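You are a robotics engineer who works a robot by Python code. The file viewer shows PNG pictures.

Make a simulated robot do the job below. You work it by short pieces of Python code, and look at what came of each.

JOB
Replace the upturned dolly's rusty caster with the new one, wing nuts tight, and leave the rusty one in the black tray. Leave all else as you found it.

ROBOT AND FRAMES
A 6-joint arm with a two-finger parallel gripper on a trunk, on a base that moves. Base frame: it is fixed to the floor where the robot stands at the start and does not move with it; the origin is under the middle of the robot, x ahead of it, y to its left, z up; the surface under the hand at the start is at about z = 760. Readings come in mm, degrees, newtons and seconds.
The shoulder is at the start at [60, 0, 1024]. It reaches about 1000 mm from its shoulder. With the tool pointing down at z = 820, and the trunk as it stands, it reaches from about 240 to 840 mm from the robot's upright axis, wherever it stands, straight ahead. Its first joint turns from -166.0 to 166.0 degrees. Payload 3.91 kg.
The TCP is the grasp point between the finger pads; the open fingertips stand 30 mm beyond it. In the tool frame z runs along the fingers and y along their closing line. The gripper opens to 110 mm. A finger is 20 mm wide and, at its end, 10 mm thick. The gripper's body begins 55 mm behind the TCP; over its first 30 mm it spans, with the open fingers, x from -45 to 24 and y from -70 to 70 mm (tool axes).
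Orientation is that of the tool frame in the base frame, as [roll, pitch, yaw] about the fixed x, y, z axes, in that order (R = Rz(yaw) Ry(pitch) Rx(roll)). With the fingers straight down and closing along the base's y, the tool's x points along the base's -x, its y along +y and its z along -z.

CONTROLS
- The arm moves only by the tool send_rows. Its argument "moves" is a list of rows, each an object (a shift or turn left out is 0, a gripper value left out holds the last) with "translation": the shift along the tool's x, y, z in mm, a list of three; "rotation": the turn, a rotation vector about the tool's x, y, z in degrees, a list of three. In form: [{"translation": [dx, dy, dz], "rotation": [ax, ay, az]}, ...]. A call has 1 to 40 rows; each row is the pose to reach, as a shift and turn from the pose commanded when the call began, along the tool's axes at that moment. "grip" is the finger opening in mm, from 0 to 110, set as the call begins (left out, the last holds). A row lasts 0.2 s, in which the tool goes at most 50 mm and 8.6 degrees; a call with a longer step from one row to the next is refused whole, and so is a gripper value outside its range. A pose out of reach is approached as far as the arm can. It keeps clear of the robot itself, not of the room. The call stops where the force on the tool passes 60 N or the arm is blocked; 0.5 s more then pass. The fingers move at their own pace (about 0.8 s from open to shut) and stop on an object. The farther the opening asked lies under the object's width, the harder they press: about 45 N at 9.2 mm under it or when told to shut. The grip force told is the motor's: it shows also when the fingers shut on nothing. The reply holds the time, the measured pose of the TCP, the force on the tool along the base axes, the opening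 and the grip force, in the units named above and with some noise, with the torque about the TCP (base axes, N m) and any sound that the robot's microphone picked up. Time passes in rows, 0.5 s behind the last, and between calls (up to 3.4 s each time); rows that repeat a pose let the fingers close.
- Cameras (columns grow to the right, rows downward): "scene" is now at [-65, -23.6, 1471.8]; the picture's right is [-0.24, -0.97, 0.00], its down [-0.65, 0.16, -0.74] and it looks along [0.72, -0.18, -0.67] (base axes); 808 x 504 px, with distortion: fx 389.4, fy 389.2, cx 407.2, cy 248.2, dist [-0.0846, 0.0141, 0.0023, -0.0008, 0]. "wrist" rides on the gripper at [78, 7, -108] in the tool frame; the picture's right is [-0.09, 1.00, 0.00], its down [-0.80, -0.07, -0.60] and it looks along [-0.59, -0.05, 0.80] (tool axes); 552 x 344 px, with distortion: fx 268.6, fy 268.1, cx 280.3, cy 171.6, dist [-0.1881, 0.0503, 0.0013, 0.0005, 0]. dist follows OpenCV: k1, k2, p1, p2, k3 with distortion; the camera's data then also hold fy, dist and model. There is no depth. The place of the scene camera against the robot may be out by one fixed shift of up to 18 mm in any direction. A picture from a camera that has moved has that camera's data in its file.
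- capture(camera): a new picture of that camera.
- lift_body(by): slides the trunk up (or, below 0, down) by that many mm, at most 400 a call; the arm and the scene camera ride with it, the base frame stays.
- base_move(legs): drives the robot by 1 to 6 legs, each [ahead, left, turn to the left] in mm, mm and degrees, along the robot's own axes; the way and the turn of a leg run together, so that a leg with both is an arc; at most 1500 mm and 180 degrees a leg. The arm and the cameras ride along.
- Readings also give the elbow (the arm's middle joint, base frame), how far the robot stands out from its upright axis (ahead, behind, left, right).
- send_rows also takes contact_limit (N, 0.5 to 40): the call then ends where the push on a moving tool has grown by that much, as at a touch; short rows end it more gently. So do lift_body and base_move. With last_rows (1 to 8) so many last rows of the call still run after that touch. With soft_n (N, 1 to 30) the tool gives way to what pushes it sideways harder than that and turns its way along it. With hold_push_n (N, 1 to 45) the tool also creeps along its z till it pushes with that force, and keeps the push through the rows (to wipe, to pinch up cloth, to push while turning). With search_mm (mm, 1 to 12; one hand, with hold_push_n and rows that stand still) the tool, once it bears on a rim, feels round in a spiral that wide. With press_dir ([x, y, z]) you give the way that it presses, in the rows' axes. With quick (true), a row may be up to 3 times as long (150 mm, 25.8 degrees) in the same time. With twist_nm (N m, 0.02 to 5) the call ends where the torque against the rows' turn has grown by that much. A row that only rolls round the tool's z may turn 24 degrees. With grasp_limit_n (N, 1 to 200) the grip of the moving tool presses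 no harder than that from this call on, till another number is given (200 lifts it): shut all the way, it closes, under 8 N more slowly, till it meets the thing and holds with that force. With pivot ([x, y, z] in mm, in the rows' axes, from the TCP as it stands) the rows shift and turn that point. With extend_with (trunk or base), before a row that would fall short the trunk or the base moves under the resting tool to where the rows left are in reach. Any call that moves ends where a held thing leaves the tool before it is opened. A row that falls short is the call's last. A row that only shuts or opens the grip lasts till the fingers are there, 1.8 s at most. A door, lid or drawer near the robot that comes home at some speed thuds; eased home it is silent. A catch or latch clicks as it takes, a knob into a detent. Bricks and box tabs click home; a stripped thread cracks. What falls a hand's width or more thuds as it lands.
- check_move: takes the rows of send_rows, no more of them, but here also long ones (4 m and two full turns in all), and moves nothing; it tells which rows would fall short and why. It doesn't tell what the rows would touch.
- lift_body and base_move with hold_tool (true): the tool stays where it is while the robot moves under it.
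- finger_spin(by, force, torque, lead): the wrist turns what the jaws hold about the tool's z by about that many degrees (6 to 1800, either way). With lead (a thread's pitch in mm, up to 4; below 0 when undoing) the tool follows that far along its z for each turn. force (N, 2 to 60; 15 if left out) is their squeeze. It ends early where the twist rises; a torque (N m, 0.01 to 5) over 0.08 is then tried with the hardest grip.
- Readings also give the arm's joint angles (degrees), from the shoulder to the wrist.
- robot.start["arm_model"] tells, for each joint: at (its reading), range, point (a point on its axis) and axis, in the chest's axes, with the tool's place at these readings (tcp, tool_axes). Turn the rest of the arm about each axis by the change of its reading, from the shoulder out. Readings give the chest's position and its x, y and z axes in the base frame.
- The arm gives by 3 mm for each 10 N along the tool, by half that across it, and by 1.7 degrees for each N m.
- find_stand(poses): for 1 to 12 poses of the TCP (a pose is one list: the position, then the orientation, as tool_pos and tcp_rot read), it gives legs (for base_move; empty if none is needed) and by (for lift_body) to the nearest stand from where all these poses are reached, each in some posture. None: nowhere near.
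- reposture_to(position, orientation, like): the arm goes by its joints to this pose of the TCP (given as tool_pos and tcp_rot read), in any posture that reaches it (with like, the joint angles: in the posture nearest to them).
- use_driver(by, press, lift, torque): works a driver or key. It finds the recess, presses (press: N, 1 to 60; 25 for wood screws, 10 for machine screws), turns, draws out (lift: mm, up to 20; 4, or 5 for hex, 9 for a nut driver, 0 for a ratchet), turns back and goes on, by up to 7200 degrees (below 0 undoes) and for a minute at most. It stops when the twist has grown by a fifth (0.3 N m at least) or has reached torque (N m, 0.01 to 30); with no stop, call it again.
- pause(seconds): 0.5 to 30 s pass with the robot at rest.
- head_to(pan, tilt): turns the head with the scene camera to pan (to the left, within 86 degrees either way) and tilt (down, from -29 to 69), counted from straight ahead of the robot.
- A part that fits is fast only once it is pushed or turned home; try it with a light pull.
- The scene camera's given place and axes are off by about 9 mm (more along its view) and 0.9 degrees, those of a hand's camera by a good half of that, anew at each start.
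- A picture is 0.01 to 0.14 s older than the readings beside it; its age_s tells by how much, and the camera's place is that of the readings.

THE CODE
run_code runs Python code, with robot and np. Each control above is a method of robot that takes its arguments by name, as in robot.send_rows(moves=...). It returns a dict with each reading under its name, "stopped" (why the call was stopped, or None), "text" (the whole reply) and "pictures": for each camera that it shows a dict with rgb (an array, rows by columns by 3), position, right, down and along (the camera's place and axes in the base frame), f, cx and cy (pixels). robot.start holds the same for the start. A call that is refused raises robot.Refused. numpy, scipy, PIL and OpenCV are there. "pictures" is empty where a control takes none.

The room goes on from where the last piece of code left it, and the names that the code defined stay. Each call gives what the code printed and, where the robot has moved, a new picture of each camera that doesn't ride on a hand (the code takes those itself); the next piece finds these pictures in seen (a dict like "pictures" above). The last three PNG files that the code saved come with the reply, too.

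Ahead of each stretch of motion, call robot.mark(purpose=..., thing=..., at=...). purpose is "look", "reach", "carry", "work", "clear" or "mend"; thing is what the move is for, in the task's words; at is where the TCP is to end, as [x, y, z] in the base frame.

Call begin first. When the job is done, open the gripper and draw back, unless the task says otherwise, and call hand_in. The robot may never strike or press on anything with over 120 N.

Request:
begin()

```text
The code runs in /workdir/runs/start0.
t: 0.0
tool_pos: [535.1, 267.1, 968.7]
tcp_rot: [-179.8, 0.0, 180.0]
ft_force: [1.5, -0.4, -0.1]
torque: [-0.02, -0.02, 0.0]
opening: 109.9
grip_force: 0.1
joint angles: [-36.3, 40.7, 0.0, 76.3, 0.0, 63.0, 36.3]
elbow: [256.8, 145.2, 1380.8]
trunk travel left (down, up): [-439.0, 101.0]
robot x, y, heading: [0.3, -2.5, 0.2]
stands out: [586.0, 280.0, 376.0, 280.0]
chest position: [2.0, 0.5, 1023.8]
chest axes: [[1.0, 0.0, -0.0011], [0.0, 1.0, -0.0011], [0.0011, 0.0011, 1.0]]
head pan, tilt: [-13.6, 42.0]
at 0 s; pictures: scene
```

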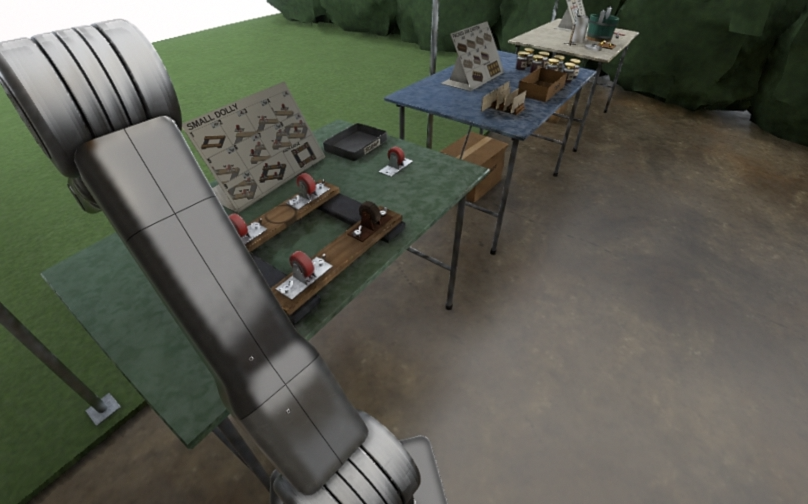

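```python
import numpy as np, cv2, json
from PIL import Image
print(robot.start.keys())
print({k:v for k,v in robot.start.items() if k not in('pictures','text')})
print([m for m in dir(robot) if not m.startswith('_')])
s=robot.capture(camera='scene'); w=robot.capture(camera='wrist')
S0=s['pictures']['scene']; W0=w['pictures']['wrist']
print({k:v for k,v in S0.items() if k!='rgb'})
print({k:v for k,v in W0.items() if k!='rgb'})
def save(p,name,box=None,sc=1):
    im=p['rgb'] if isinstance(p,dict) else p
    im=np.asarray(im).astype(np.uint8)
    if box: im=im[box[1]:box[3],box[0]:box[2]]
    im=cv2.resize(im,None,fx=sc,fy=sc,interpolation=cv2.INTER_CUBIC)
    Image.fromarray(im).save(name)
save(S0,'a.png',(170,70,500,340),4)
save(W0,'b.png',None,2)
```

```text
dict_keys(['stopped', 'text', 't', 'tool_pos', 'tcp_rot', 'ft_force', 'torque', 'opening', 'grip_force', 'joint angles', 'elbow', 'trunk travel left (down, up)', 'robot x, y, heading', 'stands out', 'chest position', 'chest axes', 'head pan, tilt', 'pictures', 'arm_model'])
{'stopped': None, 't': 0.0, 'tool_pos': [535.1, 267.1, 968.7], 'tcp_rot': [-179.8, 0.0, 180.0], 'ft_force': [1.5, -0.4, -0.1], 'torque': [-0.02, -0.02, 0.0], 'opening': 109.9, 'grip_force': 0.1, 'joint angles': [-36.3, 40.7, 0.0, 76.3, 0.0, 63.0, 36.3], 'elbow': [256.8, 145.2, 1380.8], 'trunk travel left (down, up)': [-439.0, 101.0], 'robot x, y, heading': [0.3, -2.5, 0.2], 'stands out': [586.0, 280.0, 376.0, 280.0], 'chest position': [2.0, 0.5, 1023.8], 'chest axes': [[1.0, 0.0, -0.0011], [0.0, 1.0, -0.0011], [0.0011, 0.0011, 1.0]], 'head pan, tilt': [-13.6, 42.0], 'arm_model': {'at': [-36.25, 40.72, 0.0, 76.29, -0.01, 62.99, 36.25], 'range': [[-164.0, 164.0], [-84.0, 118.0], [0.0, 0.0], [2.0, 152.0], [-164.0, 164.0], [-115.0, 115.0], [-172.0,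 172.0]], 'point': [[59.1, -0.9, -179.8], [58.9, -1.1, 0.2], [126.6, 48.6, 98.1], [254.2, 142.0, 359.1], [318.7, 189.4, 262.3], [533.2, 266.0, 151.5], [533.3, 266.0, 81.5]], 'axis': [[0.0011, 0.0011, -1.0], [-0.5913, 0.8064, 0.0002], [0.0, 0.0, 0.0], [-0.5913, 0.8064, 0.0002], [0.719, 0.5273, -0.4528], [-0.5914, 0.8064, 0.0001], [0.0012, 0.001, -1.0]], 'slides': [False, False, False, False, False, False, False], 'tcp': [533.5, 266.2, -53.5], 'tool_axes': [[-1.0, 0.0, -0.0012], [0.0, 1.0, 0.001], [0.0012, 0.001, -1.0]]}}
['Refused', 'start']
{'position': array([ -65. ,  -23.6, 1471.8]), 'right': array([-0.236 , -0.9718,  0.0013]), 'down': array([-0.6513,  0.1572, -0.7423]), 'along': array([ 0.7212, -0.176 , -0.67  ]), 'f': 389.4, 'cx': 407.2, 'cy': 248.2, 'fy': 389.2, 'dist': array([-0.0846,  0.0141,  0.0023, -0.0008,  0.    ]), 'model': 'radial', 'age_s': 0.083}
{'position': array([ 457.1,  274.5, 1076.3]), 'right': array([ 8.800e-02,  9.961e-01, -9.000e-04]), 'down': array([ 0.8015, -0.0702,  0.5939]), 'along': array([ 0.5915, -0.0529, -0.8046]), 'f': 268.6, 'cx': 280.3, 'cy': 171.6, 'fy': 268.1, 'dist': array([-0.1881,  0.0503,  0.0013,  0.0005,  0.    ]), 'model': 'radial', 'age_s': 0.088}
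at 0 s; pictures: a.png, b.png
```

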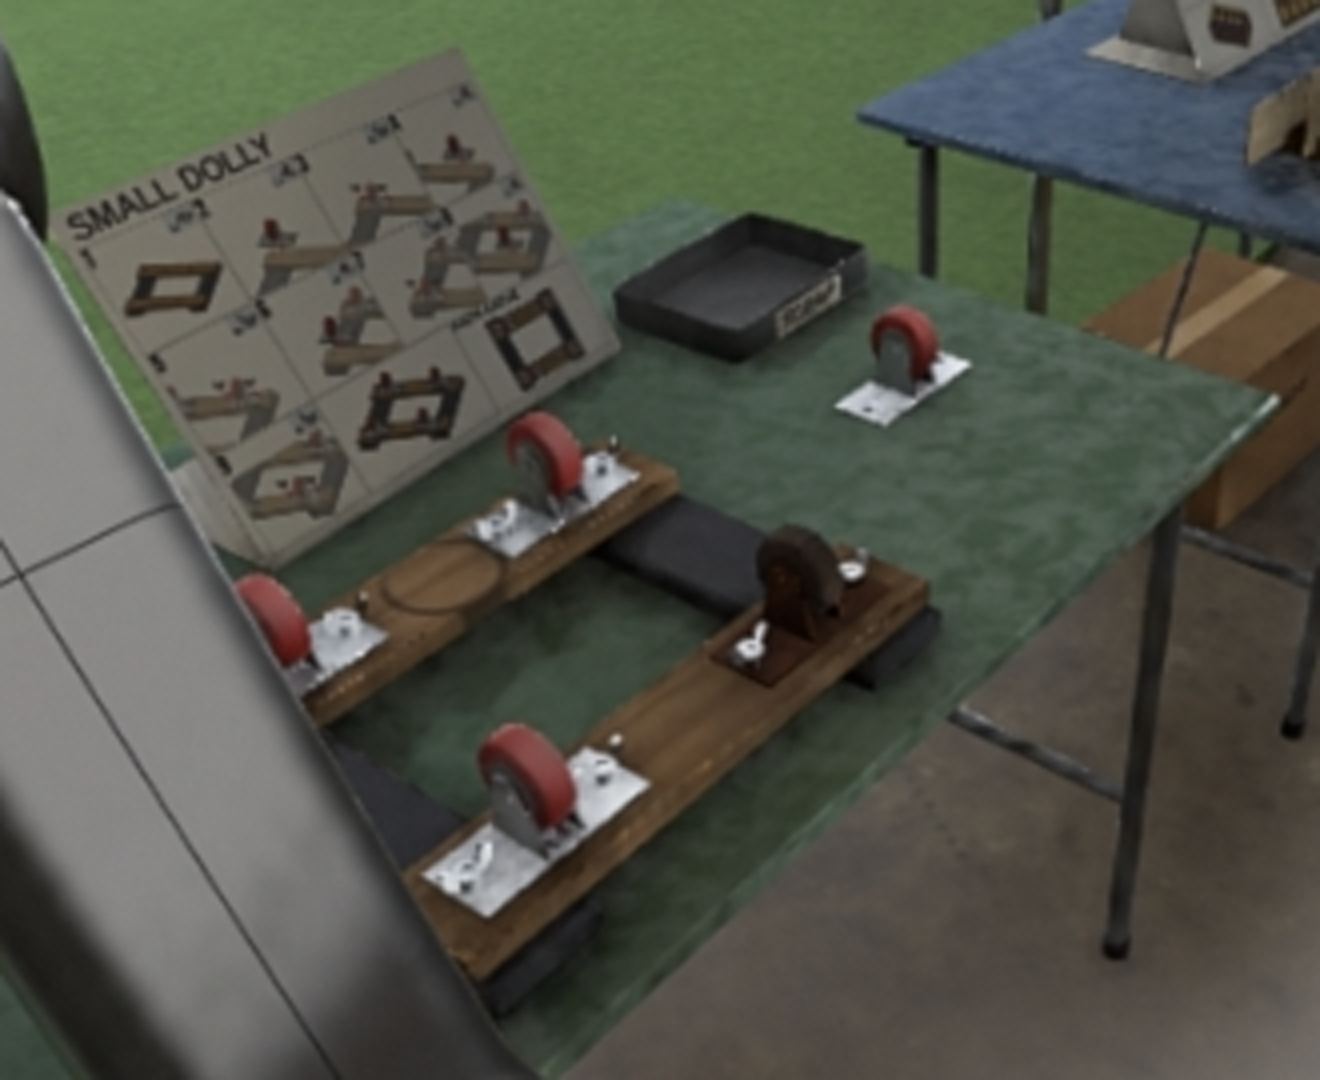

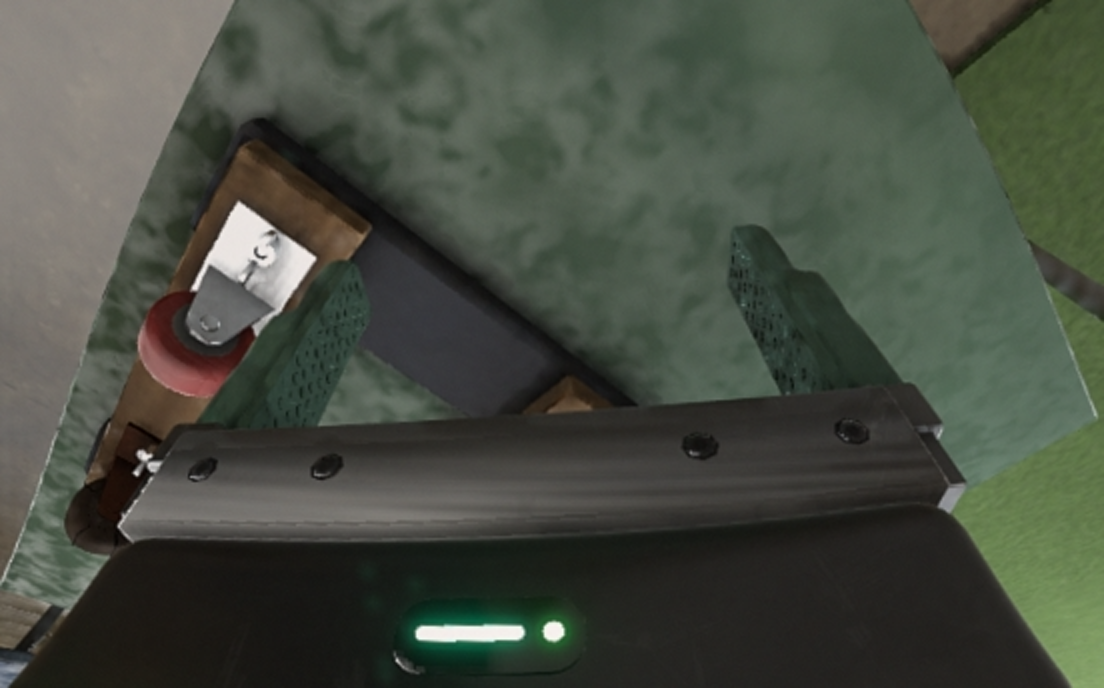

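```python
from scipy.spatial.transform import Rotation as Rot
def KD(p): return np.array([[p['f'],0,p['cx']],[0,p.get('fy',p['f']),p['cy']],[0,0,1.]]), np.array(p['dist'],float)
def Rc(p): return np.stack([p['right'],p['down'],p['along']],1).astype(float)
def ray(p,uv):
    K,D=KD(p)
    n=cv2.undistortPointsIter(np.array([[uv]],float),K,D,None,None,(cv2.TERM_CRITERIA_COUNT|cv2.TERM_CRITERIA_EPS,100,1e-9))[0,0]
    d=Rc(p)@np.array([n[0],n[1],1.]); return np.array(p['position'],float), d/np.linalg.norm(d)
def onz(p,uv,z):
    o,d=ray(p,uv); return o+d*(z-o[2])/d[2]
def proj(p,X):
    K,D=KD(p); X=np.atleast_2d(np.array(X,float))
    c=(X-np.array(p['position']))@Rc(p)
    return cv2.projectPoints(c,np.zeros(3),np.zeros(3),K,D)[0][:,0]
def tri(obs):
    A=np.zeros((3,3));b=np.zeros(3)
    rs=[ray(p,uv) for p,uv in obs]
    for o,d in rs:
        M=np.eye(3)-np.outer(d,d);A+=M;b+=M@o
    X=np.linalg.solve(A,b)
    return X,[round(float(np.linalg.norm(np.cross(X-o,d))),1) for o,d in rs]
np.set_printoptions(precision=1,suppress=True)
def c(u,v,box=(170,70),sc=4): return ((u+.5)/sc-.5+box[0],(v+.5)/sc-.5+box[1])
def w2(u,v): return ((u+.5)/2-.5,(v+.5)/2-.5)
print('plate corner',tri([(S0,c(488,916)),(W0,w2(239,202))]))
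print('plate corner',tri([(S0,c(422,876)),(W0,w2(316,258))]))
print('wood corner',tri([(S0,c(482,965)),(W0,w2(245,147))]))
print('nut rusty',tri([(S0,c(749,649)),(W0,w2(146,461))]))
for n,uv,z in [('nutA',(749,649),810),('nutB',(851,570),810),('rplate',(708,655),800),('rplate',(771,686),800),('new1',(836,406),762),('new2',(884,424),762),('new3',(971,365),762),('tray1',(616,317),760),('tray2',(740,361),760),('tray3',(865,280),760),('tblcorner',(1278,399),760),('tbledge',(560,1060),760),('tblfar',(675,200),760),('wood',(482,965),797),('wood',(928,583),797),('wood',(678,472),797)]:
    print(n,onz(S0,c(*uv),z))
for uv in [(42,275),(189,446)]: print(onz(S0,uv,760))
save(S0,'a.png',(330,180,420,260),12)
save(S0,'b.png',(180,75,330,215),8)
```

```text
plate corner (array([537.8,  91.9, 817. ]), [0.5, 0.5])
plate corner (array([575. , 127.4, 819.4]), [0.0, 0.0])
wood corner (array([512.5,  98.6, 805.1]), [1.6, 1.6])
nut rusty (array([723.2, -81.1, 828.2]), [2.2, 2.2])
nutA [742.  -82.5 810. ]
nutB [ 812.1 -165.1  810. ]
rplate [754.4 -55.6 800. ]
rplate [712.8 -92.  800. ]
new1 [1114.8 -208.   762. ]
new2 [1075.5 -242.7  762. ]
new3 [1157.  -340.8  762. ]
tray1 [1333.5  -32.4  760. ]
tray2 [1218.2 -137.2  760. ]
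tray3 [1351.2 -280.8  760. ]
tblcorner [1040.3 -593.1  760. ]
tbledge [475.6  65.4 760. ]
tblfar [1592.9 -116.   760. ]
wood [521.4  99.4 797. ]
wood [ 801.2 -218.4  797. ]
wood [988.1 -60.  797. ]
[831.5 776.3 760. ]
[278.9 295.  760. ]
at 0 s; pictures: a.png, b.png
```

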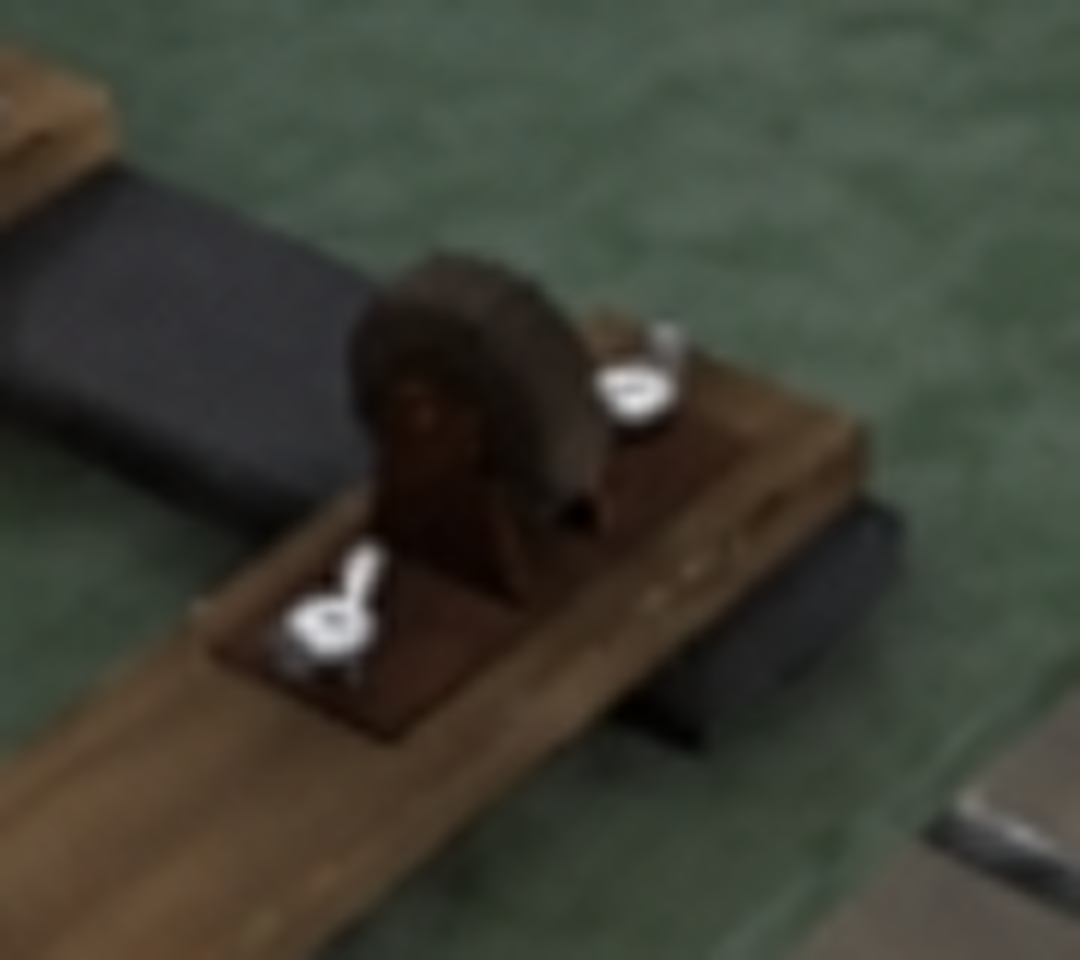

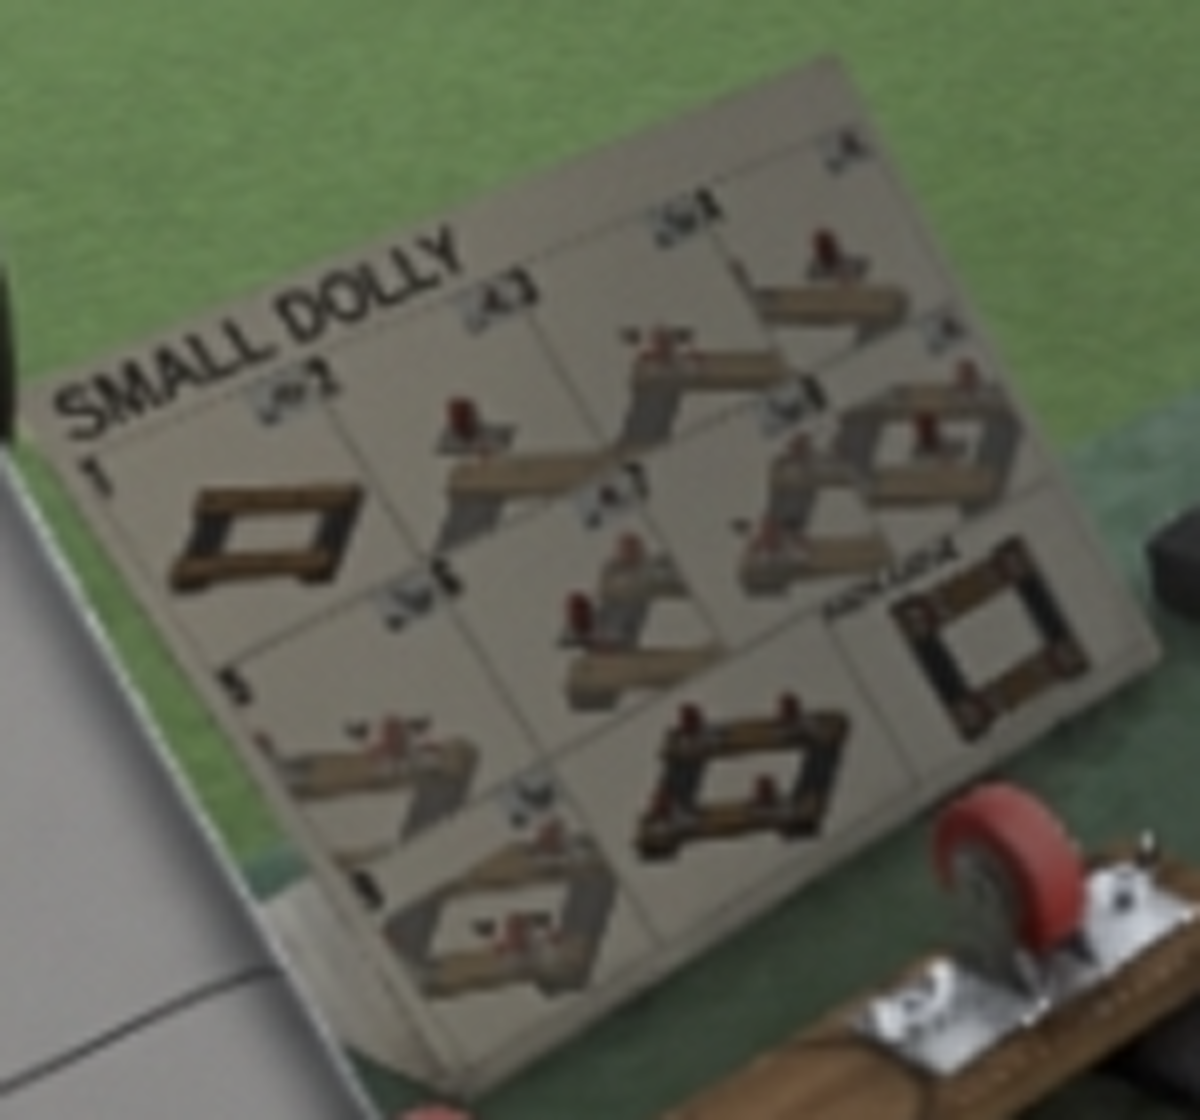

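```python
th=np.radians(40.6); U=np.array([np.sin(th),-np.cos(th),0]); V=np.array([np.cos(th),np.sin(th),0]); Z=np.array([0,0,1.])
def uv(X): X=np.array(X); return np.array([X@U,X@V,X[2]])
def xyz(u,v,z): return u*U+v*V+z*Z
for n,p,z in [('nutA',(749,649),828),('nutB',(851,570),828),('new1',(836,406),762),('new2',(884,424),762),('new3',(971,365),762),('tray1',(616,317),760),('tray2',(740,361),760),('tray3',(865,280),760),('tblcorner',(1278,399),760),('tbledge',(560,1060),760),('sign',(275,568),760),('sign',(620,350),760),('legfoot',(1115,955),0)]:
    print(n,uv(onz(S0,c(*p),z)))
for z in (200,300,400,600,800): print(z,onz(S0,(428,437),z),onz(S0,(445,500),z))
poses=[[723,-81,850,180,0,220.6],[790,-160,850,180,0,220.6],[1116,-274,830,180,0,220.6],[1335,-160,840,180,0,220.6],[1335,-160,900,180,0,220.6]]
print(robot.find_stand(poses=poses))
save(S0,'a.png',(150,330,500,504),3)
```

```text
nutA [530.  494.1 828. ]
nutB [635.4 493.5 828. ]
new1 [883.4 711.1 762. ]
new2 [884.2 658.6 762. ]
new3 [1011.7  656.7  762. ]
tray1 [892.4 991.4 760. ]
tray2 [897.  835.6 760. ]
tray3 [1092.5  843.1  760. ]
tblcorner [1127.4  403.9  760. ]
tbledge [259.9 403.7 760. ]
sign [448.  919.1 760. ]
sign [848.  941.5 760. ]
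legfoot [1064.7  472.1   -0. ]
200 [ 410.1 -209.6  200. ] [ 221.4 -207.9  200. ]
300 [ 372.7 -194.9  300. ] [ 198.9 -193.4  300. ]
400 [ 335.4 -180.3  400. ] [ 176.4 -178.9  400. ]
600 [ 260.6 -151.1  600. ] [ 131.3 -149.9  600. ]
800 [ 185.9 -121.8  800. ] [  86.3 -121.   800. ]
{'stopped': None, 'text': 'legs: [[750.0, -450.0, 0.0]]\nby: 100.0', 'legs': [[750.0, -450.0, 0.0]], 'by': 100.0, 'pictures': {}}
at 0 s; pictures: scene, a.png
```

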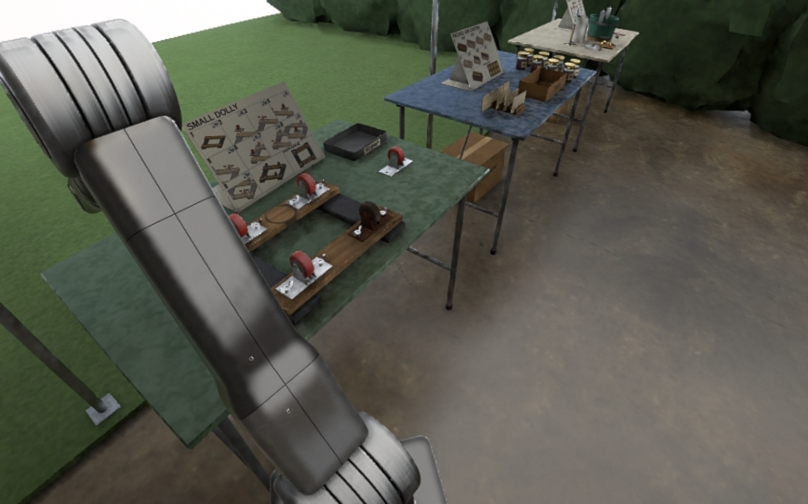

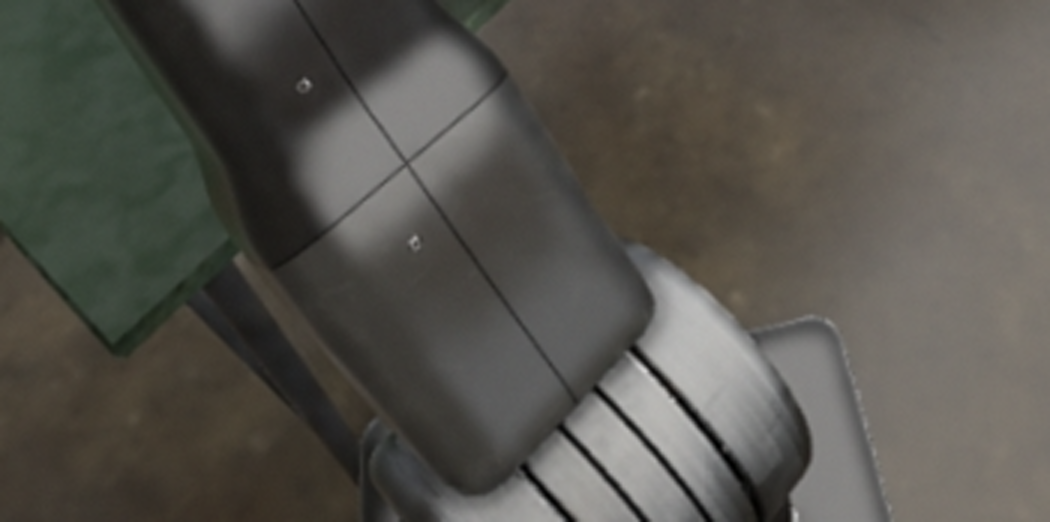

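```python
X,e=tri([(S0,c(502,783)),(W0,w2(209,322))]);print(uv(X),e)
# wheel top: scene ray meets the wheel's plane
for p in [(520,724),(482,755),(575,800)]:
    o,d=ray(S0,c(*p)); uu=uv(X)[0]+18; t=(uu-o@U)/(d@U); P=o+t*d; print(uv(P),np.linalg.norm(uv(P)[1:]-uv(X)[1:]))
save(W0,'a.png',(50,80,190,220),8)
```

```text
[326.1 495.  862.8] [4.1, 4.1]
[344.1 488.2 903.1] 40.929367212503706
[344.1 533.3 854.7] 39.11881212707331
[344.1 454.2 864.6] 40.87651102838691
at 0 s; pictures: a.png
```

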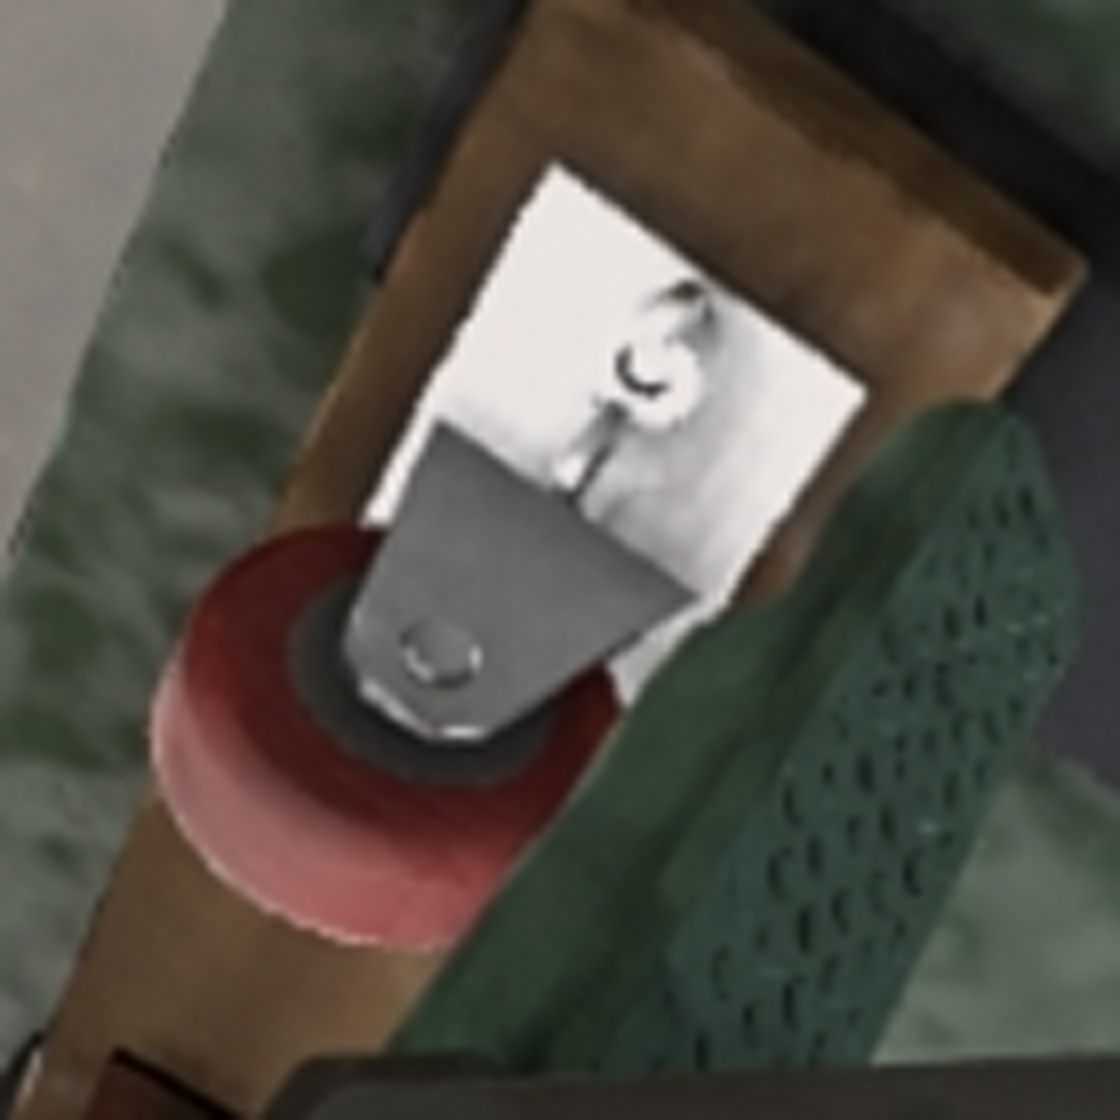

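```python
def brief(r):
    print({k:r.get(k) for k in ['stopped','t','tool_pos','tcp_rot','ft_force','torque','opening','grip_force','joint angles','robot x, y, heading']}, 'uv',uv(r['tool_pos']))
goal=xyz(830,120,0); T=40.4; a=np.radians(T/2+0.2)
ch=goal[:2]-np.array([0.3,-2.5]); b=np.array([[np.cos(a),np.sin(a)],[-np.sin(a),np.cos(a)]])@ch*np.radians(T/2)/np.sin(np.radians(T/2))
print(goal,b)
robot.mark(purpose='reach',thing='rusty caster',at=xyz(563,655,968).tolist())
r=robot.base_move(legs=[[float(b[0]),float(b[1]),T]])
print(r['text'])
S1=robot.capture(camera='scene')['pictures']['scene']; W1=robot.capture(camera='wrist')['pictures']['wrist']
save(W1,'b.png',None,2)
```

```text
[ 631.3 -552.1    0. ] [ 408.2 -750.5]
t: 4.8
tool_pos: [878.7, -17.4, 968.3]
tcp_rot: [-179.9, -0.2, -140.6]
ft_force: [-0.3, -0.1, -0.7]
torque: [-0.02, -0.01, 0.02]
opening: 109.9
grip_force: 0.0
joint angles: [-36.3, 40.8, 0.0, 76.2, 0.0, 63.1, 36.3]
elbow: [741.9, -291.5, 1381.1]
trunk travel left (down, up): [-439.0, 101.0]
robot x, y, heading: [636.3, -562.9, 39.0]
stands out: [586.0, 280.0, 377.0, 280.0]
chest position: [633.3, -561.5, 1024.6]
chest axes: [[0.7744, 0.6327, -0.0011], [-0.6327, 0.7744, -0.0011], [0.0002, 0.0016, 1.0]]
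head pan, tilt: [-13.6, 42.0]
at 5 s; pictures: scene, b.png
```

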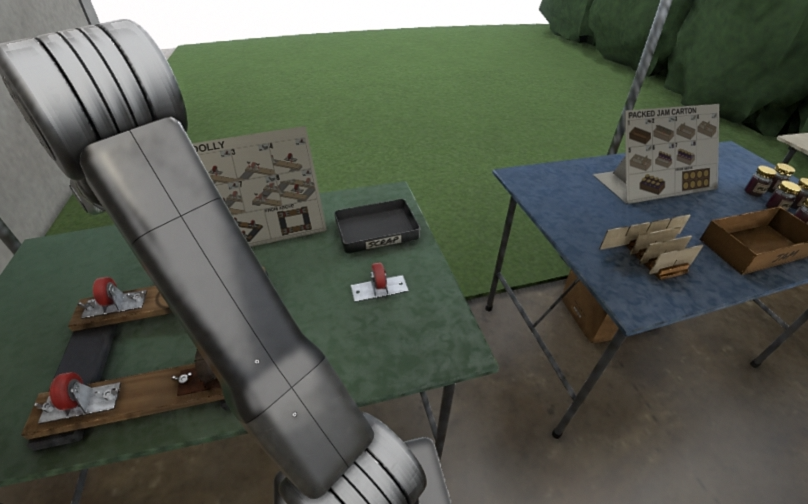

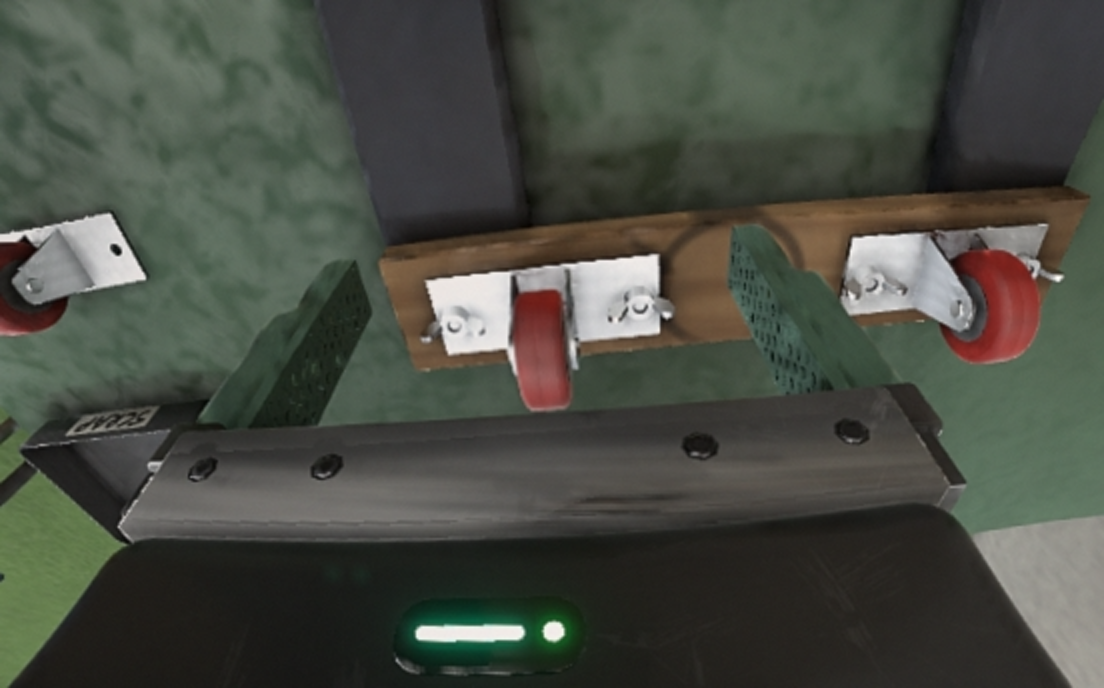

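```python
def cap(cam='wrist',n=4):
    ps=[robot.capture(camera=cam)['pictures'][cam] for _ in range(n)]
    p=dict(ps[0]); p['rgb']=np.mean([q['rgb'] for q in ps],0)
    for k in('position','right','down','along'): p[k]=np.mean([q[k] for q in ps],0)
    return p
W1=cap(); S1=cap('scene')
save(W1,'a.png',(190,110,350,210),8)
save(S1,'b.png',(320,190,440,310),8)
save(S1,'c.png',(20,340,240,450),6)
print(robot.capture(camera='wrist')['text'])
```

```text
taken
at 5 s; pictures: a.png, b.png, c.png
```

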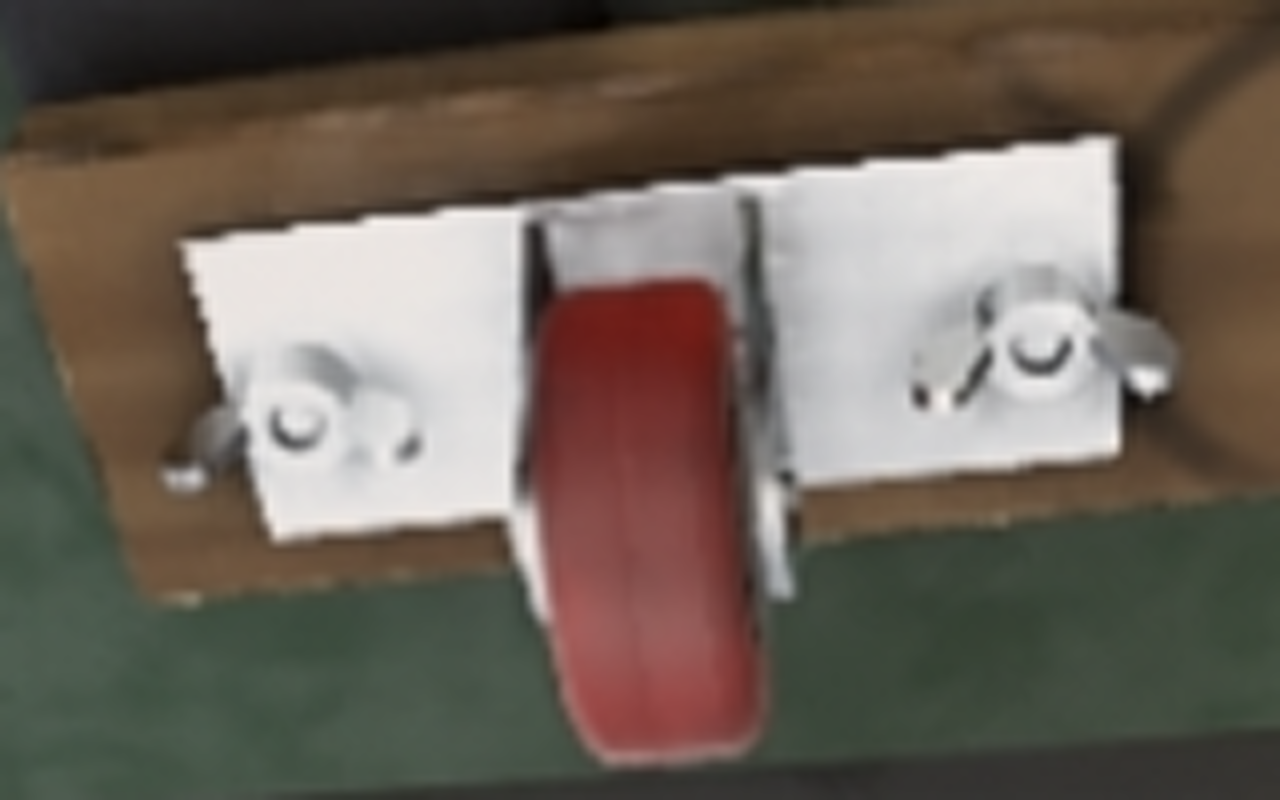

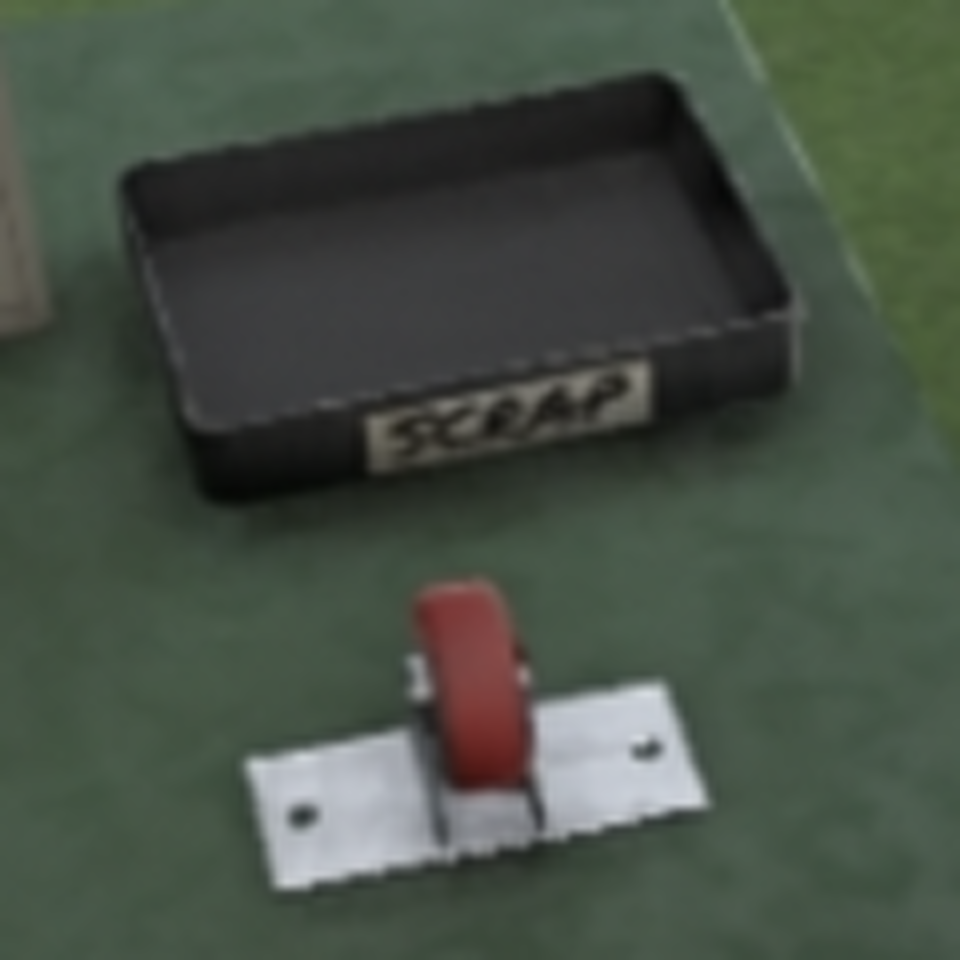

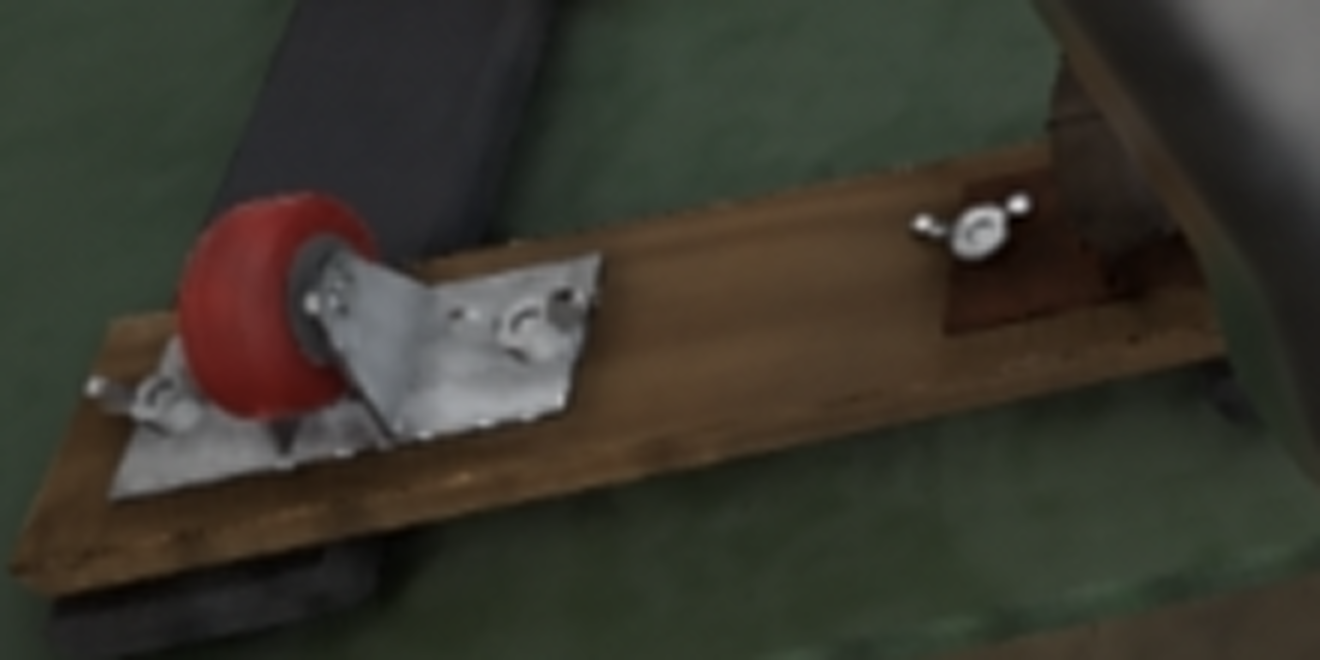

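```python
ca=lambda u,v:c(u,v,(190,110),8); cb=lambda u,v:c(u,v,(320,190),8); cc=lambda u,v:c(u,v,(20,340),6)
def T_(n,obs):
    X,e=tri(obs); print(n,uv(X),e); return X
T_('nutA',[(S0,c(333,622,(330,180),12)),(S1,cc(978,231))])
T_('FLplate nl',[(S0,c(488,916)),(W0,w2(239,202)),(S1,cc(109,498))])
T_('FLplate nr',[(S0,c(648,785)),(S1,cc(566,408))])
T_('new nl',[(S0,c(884,424)),(W1,w2(112,212)),(S1,cb(277,890))])
T_('new fl',[(S0,c(836,406)),(W1,w2(146,279)),(S1,cb(245,762))])
T_('new nr',[(S0,c(971,365)),(S1,cb(709,805))])
T_('BR plate nl',[(S0,c(513,559)),(W1,ca(1116,136))])
T_('BR plate nr',[(S0,c(639,477)),(W1,ca(181,242))])
for n,p,z in [('pl',(1116,136),813),('pl',(181,242),813),('pl',(273,541),813),('pl',(1119,454),813),('stud',(298,424),826),('stud',(1041,346),826),('wing',(163,470),834),('wing',(423,440),834),('wing',(912,385),834),('wing',(1178,365),834),('hub',(990,350),824),('hub',(1095,345),824),('wheel',(537,480),890),('wheel',(752,460),890),('fork',(522,210),813),('fork',(760,190),813)]:
    print(n,uv(onz(W1,ca(*p),z)))
for n,p,z in [('hole',(302,815),763),('hole',(648,748),763),('tray',(205,505),760),('tray',(795,395),760),('trayfar',(150,245),762),('trayfar',(670,145),762)]:
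    print(n,uv(onz(S1,cb(*p),z)))
```

```text
nutA [547.  510.2 811.3] [0.9, 0.9]
FLplate nl [287.1 473.7 809.1] [3.0, 7.6, 7.5]
FLplate nr [420.3 484.7 798.5] [1.0, 1.0]
new nl [897.1 662.8 760.1] [6.9, 6.6, 0.4]
new fl [896.4 715.8 761.2] [7.7, 7.9, 0.4]
new nr [1033.2  672.2  747.6] [0.6, 0.6]
BR plate nl [534.6 729.1 796. ] [2.2, 2.2]
BR plate nr [676.1 736.3 789.4] [4.7, 4.7]
pl [538.3 718.  813. ]
pl [670.6 720.1 813. ]
pl [669.9 774.4 813. ]
pl [538.3 772.  813. ]
stud [656.6 744.5 826. ]
stud [550.9 742.8 826. ]
wing [675.2 744.8 834. ]
wing [637.2 743.8 834. ]
wing [569.4 742.1 834. ]
wing [533.1 742.6 834. ]
hub [557.9 744.1 824. ]
hub [543.1 744.8 824. ]
wheel [611.8 712.6 890. ]
wheel [588.5 712.5 890. ]
fork [621.2 720.8 813. ]
fork [587.8 721.4 813. ]
hole [909.5 687.5 763. ]
hole [1017.5  687.3  763. ]
tray [901.2 836.3 760. ]
tray [1109.4  839.6  760. ]
trayfar [901.7 981.  762. ]
trayfar [1103.6  991.6  762. ]
at 5 s; pictures: none, as the robot has not moved
```

```python
last=r
def pose(r=None):
    r=r or last
    return np.array(r['tool_pos'],float), Rot.from_euler('xyz',r['tcp_rot'],degrees=True).as_matrix()
def Rdown(a):
    # a: heading of tool x from table U axis, degrees ccw
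    return Rot.from_euler('xyz',[180,0,40.6-90+a],degrees=True).as_matrix()
def head(R): return np.degrees(np.arctan2(R[:,0]@V,R[:,0]@U))
LOG=[]
def send(rows,quiet=False,**kw):
    global last
    mv=[{'translation':[float(x) for x in t],'rotation':[float(x) for x in q]} for t,q in rows]
    last=robot.send_rows(moves=mv,**kw); LOG.append({k:v for k,v in last.items() if k!='pictures'})
    if not quiet: show()
    return last
def show(r=None):
    r=r or last; p,R=pose(r); f=np.array(r['ft_force'])
    extra={k:v for k,v in r.items() if k not in robot.start}
    print('t',r['t'],'stop',r['stopped'],'uvz',uv(p),'hd %.1f'%head(R),'lean',np.degrees(uv(R[:,2])[:2]),'F',uv(f),'T',r['torque'],'op',r['opening'],'gf',r['grip_force'],'j7',r['joint angles'][-1],extra)
def ease(n):
    s=np.arange(1,n+1)/n; return 0.5*s+0.5*(3*s**2-2*s**3)
def goto(P,R=None,step=38,astep=6.8,**kw):
    p0,R0=pose(); R=R0 if R is None else R
    d=R0.T@(np.array(P)-p0); rv=Rot.from_matrix(R0.T@R).as_rotvec(degrees=True)
    n=int(max(1,np.ceil(np.linalg.norm(d)/step),np.ceil(np.linalg.norm(rv)/astep)))
    return send([(d*s,rv*s) for s in ease(n)],**kw)
PIC={}
def snap(name,n=4):
    p=cap('wrist',n); p['tool']=pose(); p['opening']=last['opening']; PIC[name]=p; return p
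W1['tool']=pose(); W1['opening']=110; PIC['w1']=W1
robot.mark(purpose='reach',thing='left wing nut',at=xyz(550,508,845).tolist())
goto(xyz(556,560,965),Rdown(-140),grip=70)
save(snap('w2'),'a.png',None,2)
goto(xyz(548,510,950),Rdown(-180))
save(snap('w3'),'b.png',None,2)
print(last['text'],last['pictures'].keys())
```

```text
t 7.2 stop None uvz [556.9 558.6 966.3] hd -140.1 lean [-0.1  0.2] F [ 0.2 -0.1 -0.7] T [0.03, -0.01, -0.01] op 70.2 gf 0.0 j7 94.6 {"joints allow a turn about the tool's z of": [70.0, -260.0]}
t 8.8 stop None uvz [547.3 510.8 948.8] hd -179.9 lean [0.1 0.3] F [ 0.3 -0.3 -0.4] T [0.01, -0.01, -0.02] op 70.2 gf 0.0 j7 139.7 {"joints allow a turn about the tool's z of": [30.0, -310.0]}
t: 8.8
tool_pos: [744.0, -83.1, 948.8]
tcp_rot: [179.7, 0.1, 130.7]
ft_force: [0.0, -0.4, -0.4]
torque: [0.01, -0.01, -0.02]
opening: 70.2
grip_force: 0.0
joint angles: [-50.9, 32.2, 0.0, 95.4, -0.1, 52.3, 139.7]
elbow: [679.4, -337.3, 1415.9]
joints allow a turn about the tool's z of: [30.0, -310.0]
trunk travel left (down, up): [-439.0, 101.0]
robot x, y, heading: [636.2, -562.9, 38.9]
stands out: [446.0, 280.0, 406.0, 280.0]
chest position: [632.8, -561.8, 1024.7]
chest axes: [[0.7744, 0.6327, -0.0005], [-0.6327, 0.7744, -0.0012], [-0.0003, 0.0012, 1.0]]
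head pan, tilt: [-13.6, 42.0] dict_keys([])
at 9 s; pictures: scene, a.png, b.png
```

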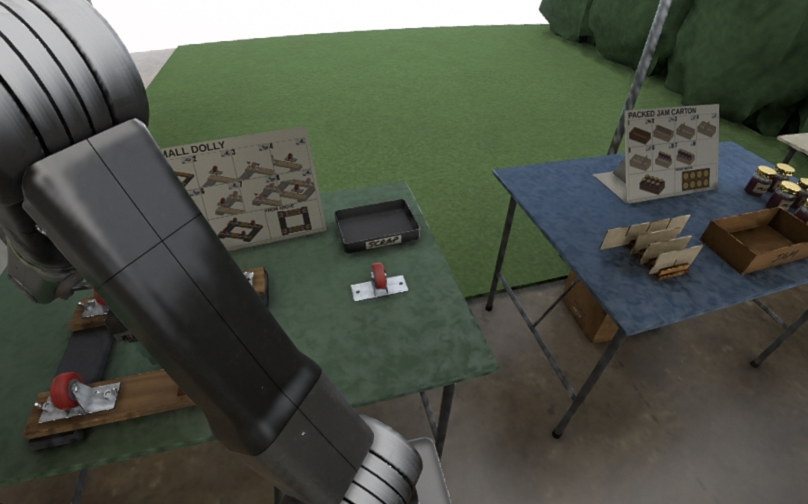

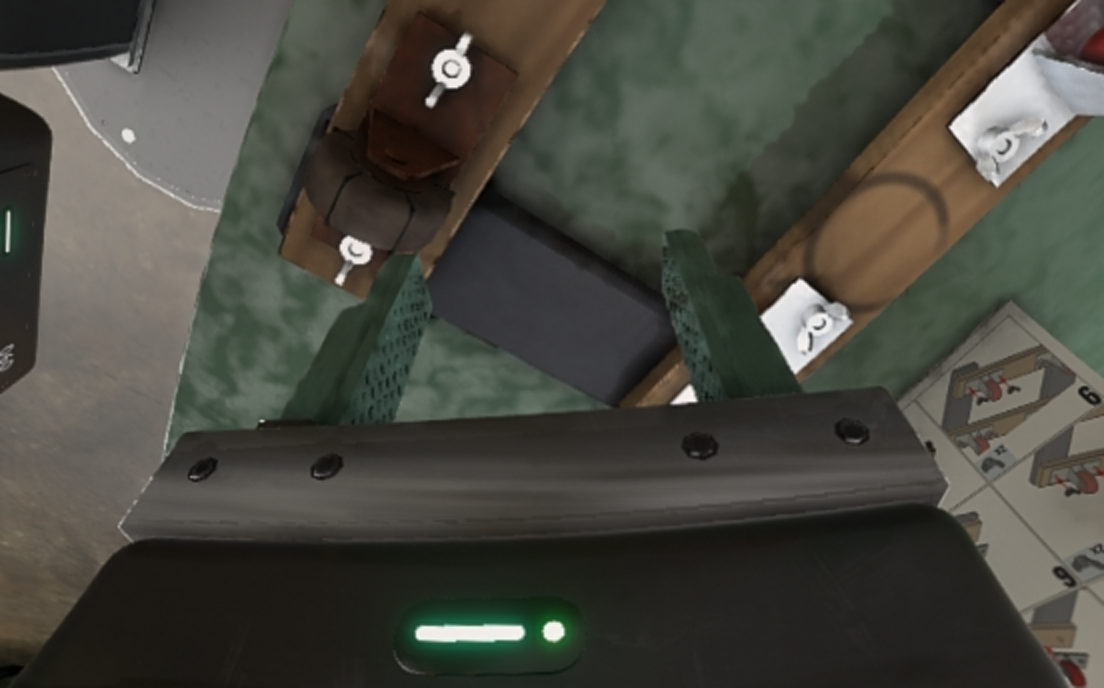

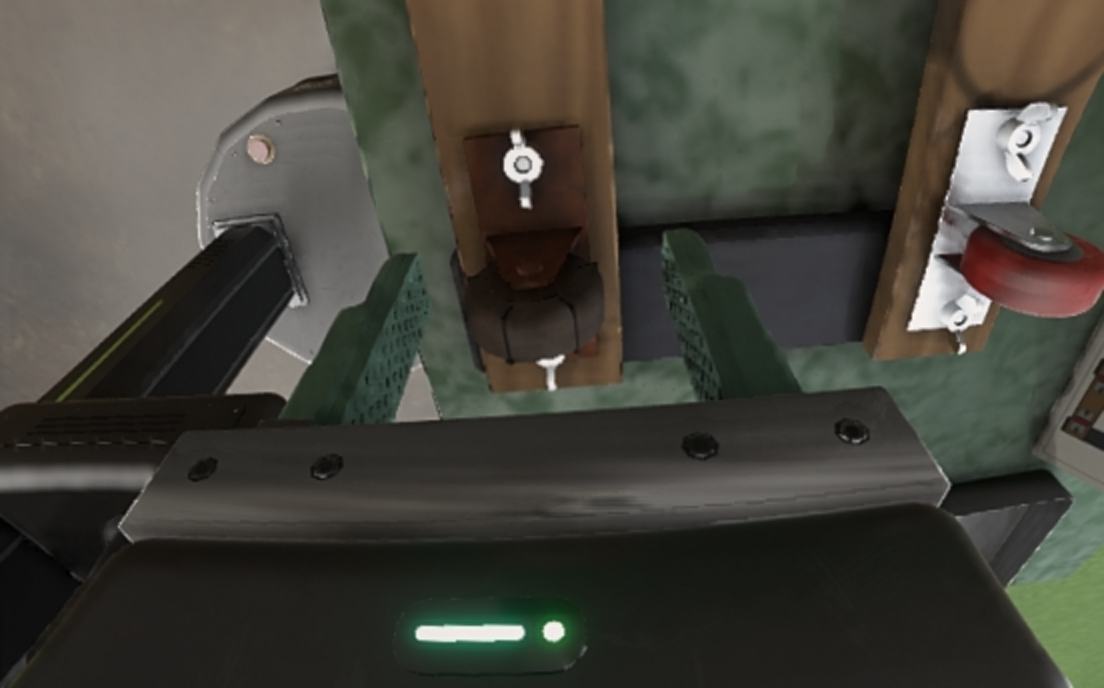

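```python
def zoom(p,cen,half=30,sc=10,gam=1.0,marks=None):
    x0,y0=int(round(cen[0]-half)),int(round(cen[1]-half))
    im=np.asarray(p['rgb'],np.float32)
    M=np.array([[1/sc,0,x0+0.5/sc-0.5],[0,1/sc,y0+0.5/sc-0.5]])
    o=cv2.warpAffine(im,M,(2*half*sc,2*half*sc),flags=cv2.INTER_CUBIC|cv2.WARP_INVERSE_MAP)
    o=(255*(np.clip(o,0,255)/255)**gam).astype(np.uint8).copy()
    for x in range(x0,x0+2*half):
        if x%5==0:
            X=int((x-x0+.5)*sc); cv2.line(o,(X,0),(X,8),(255,255,0),1)
            if x%10==0: cv2.putText(o,str(x),(X-14,22),0,0.45,(255,255,0),1)
    for y in range(y0,y0+2*half):
        if y%5==0:
            Y=int((y-y0+.5)*sc); cv2.line(o,(0,Y),(8,Y),(255,255,0),1)
            if y%10==0: cv2.putText(o,str(y),(10,Y+5),0,0.45,(255,255,0),1)
    if marks is not None:
        for m in np.atleast_2d(marks):
            cv2.circle(o,(int((m[0]-x0+.5)*sc),int((m[1]-y0+.5)*sc)),2,(0,255,255),-1)
    return o
def put(name,*ims): Image.fromarray(np.hstack(ims)).save(name)
w2p,w3p=PIC['w2'],PIC['w3']
put('a.png',zoom(w2p,(225,45),45,8,0.7),zoom(w3p,(263,100),45,8,0.7))
put('b.png',zoom(w2p,(185,110),45,8,0.7),zoom(w3p,(268,160),45,8,0.7))
print(T_('A',[(w2p,w2(451,68)),(w3p,w2(523,164))]))
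T_('BRl',[(w2p,w2(821,323)),(w3p,w2(1024,138)),(W1,ca(1041,346))])
T_('BRr',[(w3p,w2(961,319)),(W1,ca(298,424))])
for k in('w1','w2','w3'):
    p=PIC[k];t,R=p['tool'];print(R.T@(p['position']-t), (R.T@Rc(p)).round(3).tolist())
```

```text
A [558.7 490.4 771.5] [0.6, 0.6]
[ 735.9 -105.   771.5]
BRl [548.2 762.1 796.5] [1.4, 1.2, 0.3]
BRr [666.7 764.5 795. ] [0.3, 0.3]
[  76.8    7.5 -108.5] [[-0.09, -0.799, -0.594], [0.996, -0.071, -0.055], [0.001, -0.597, 0.802]]
[  78.1    8.6 -108.1] [[-0.089, -0.8, -0.593], [0.996, -0.071, -0.054], [0.001, -0.596, 0.803]]
[  77.2    8.  -109.2] [[-0.09, -0.801, -0.592], [0.996, -0.07, -0.057], [0.004, -0.594, 0.804]]
at 9 s; pictures: a.png, b.png
```

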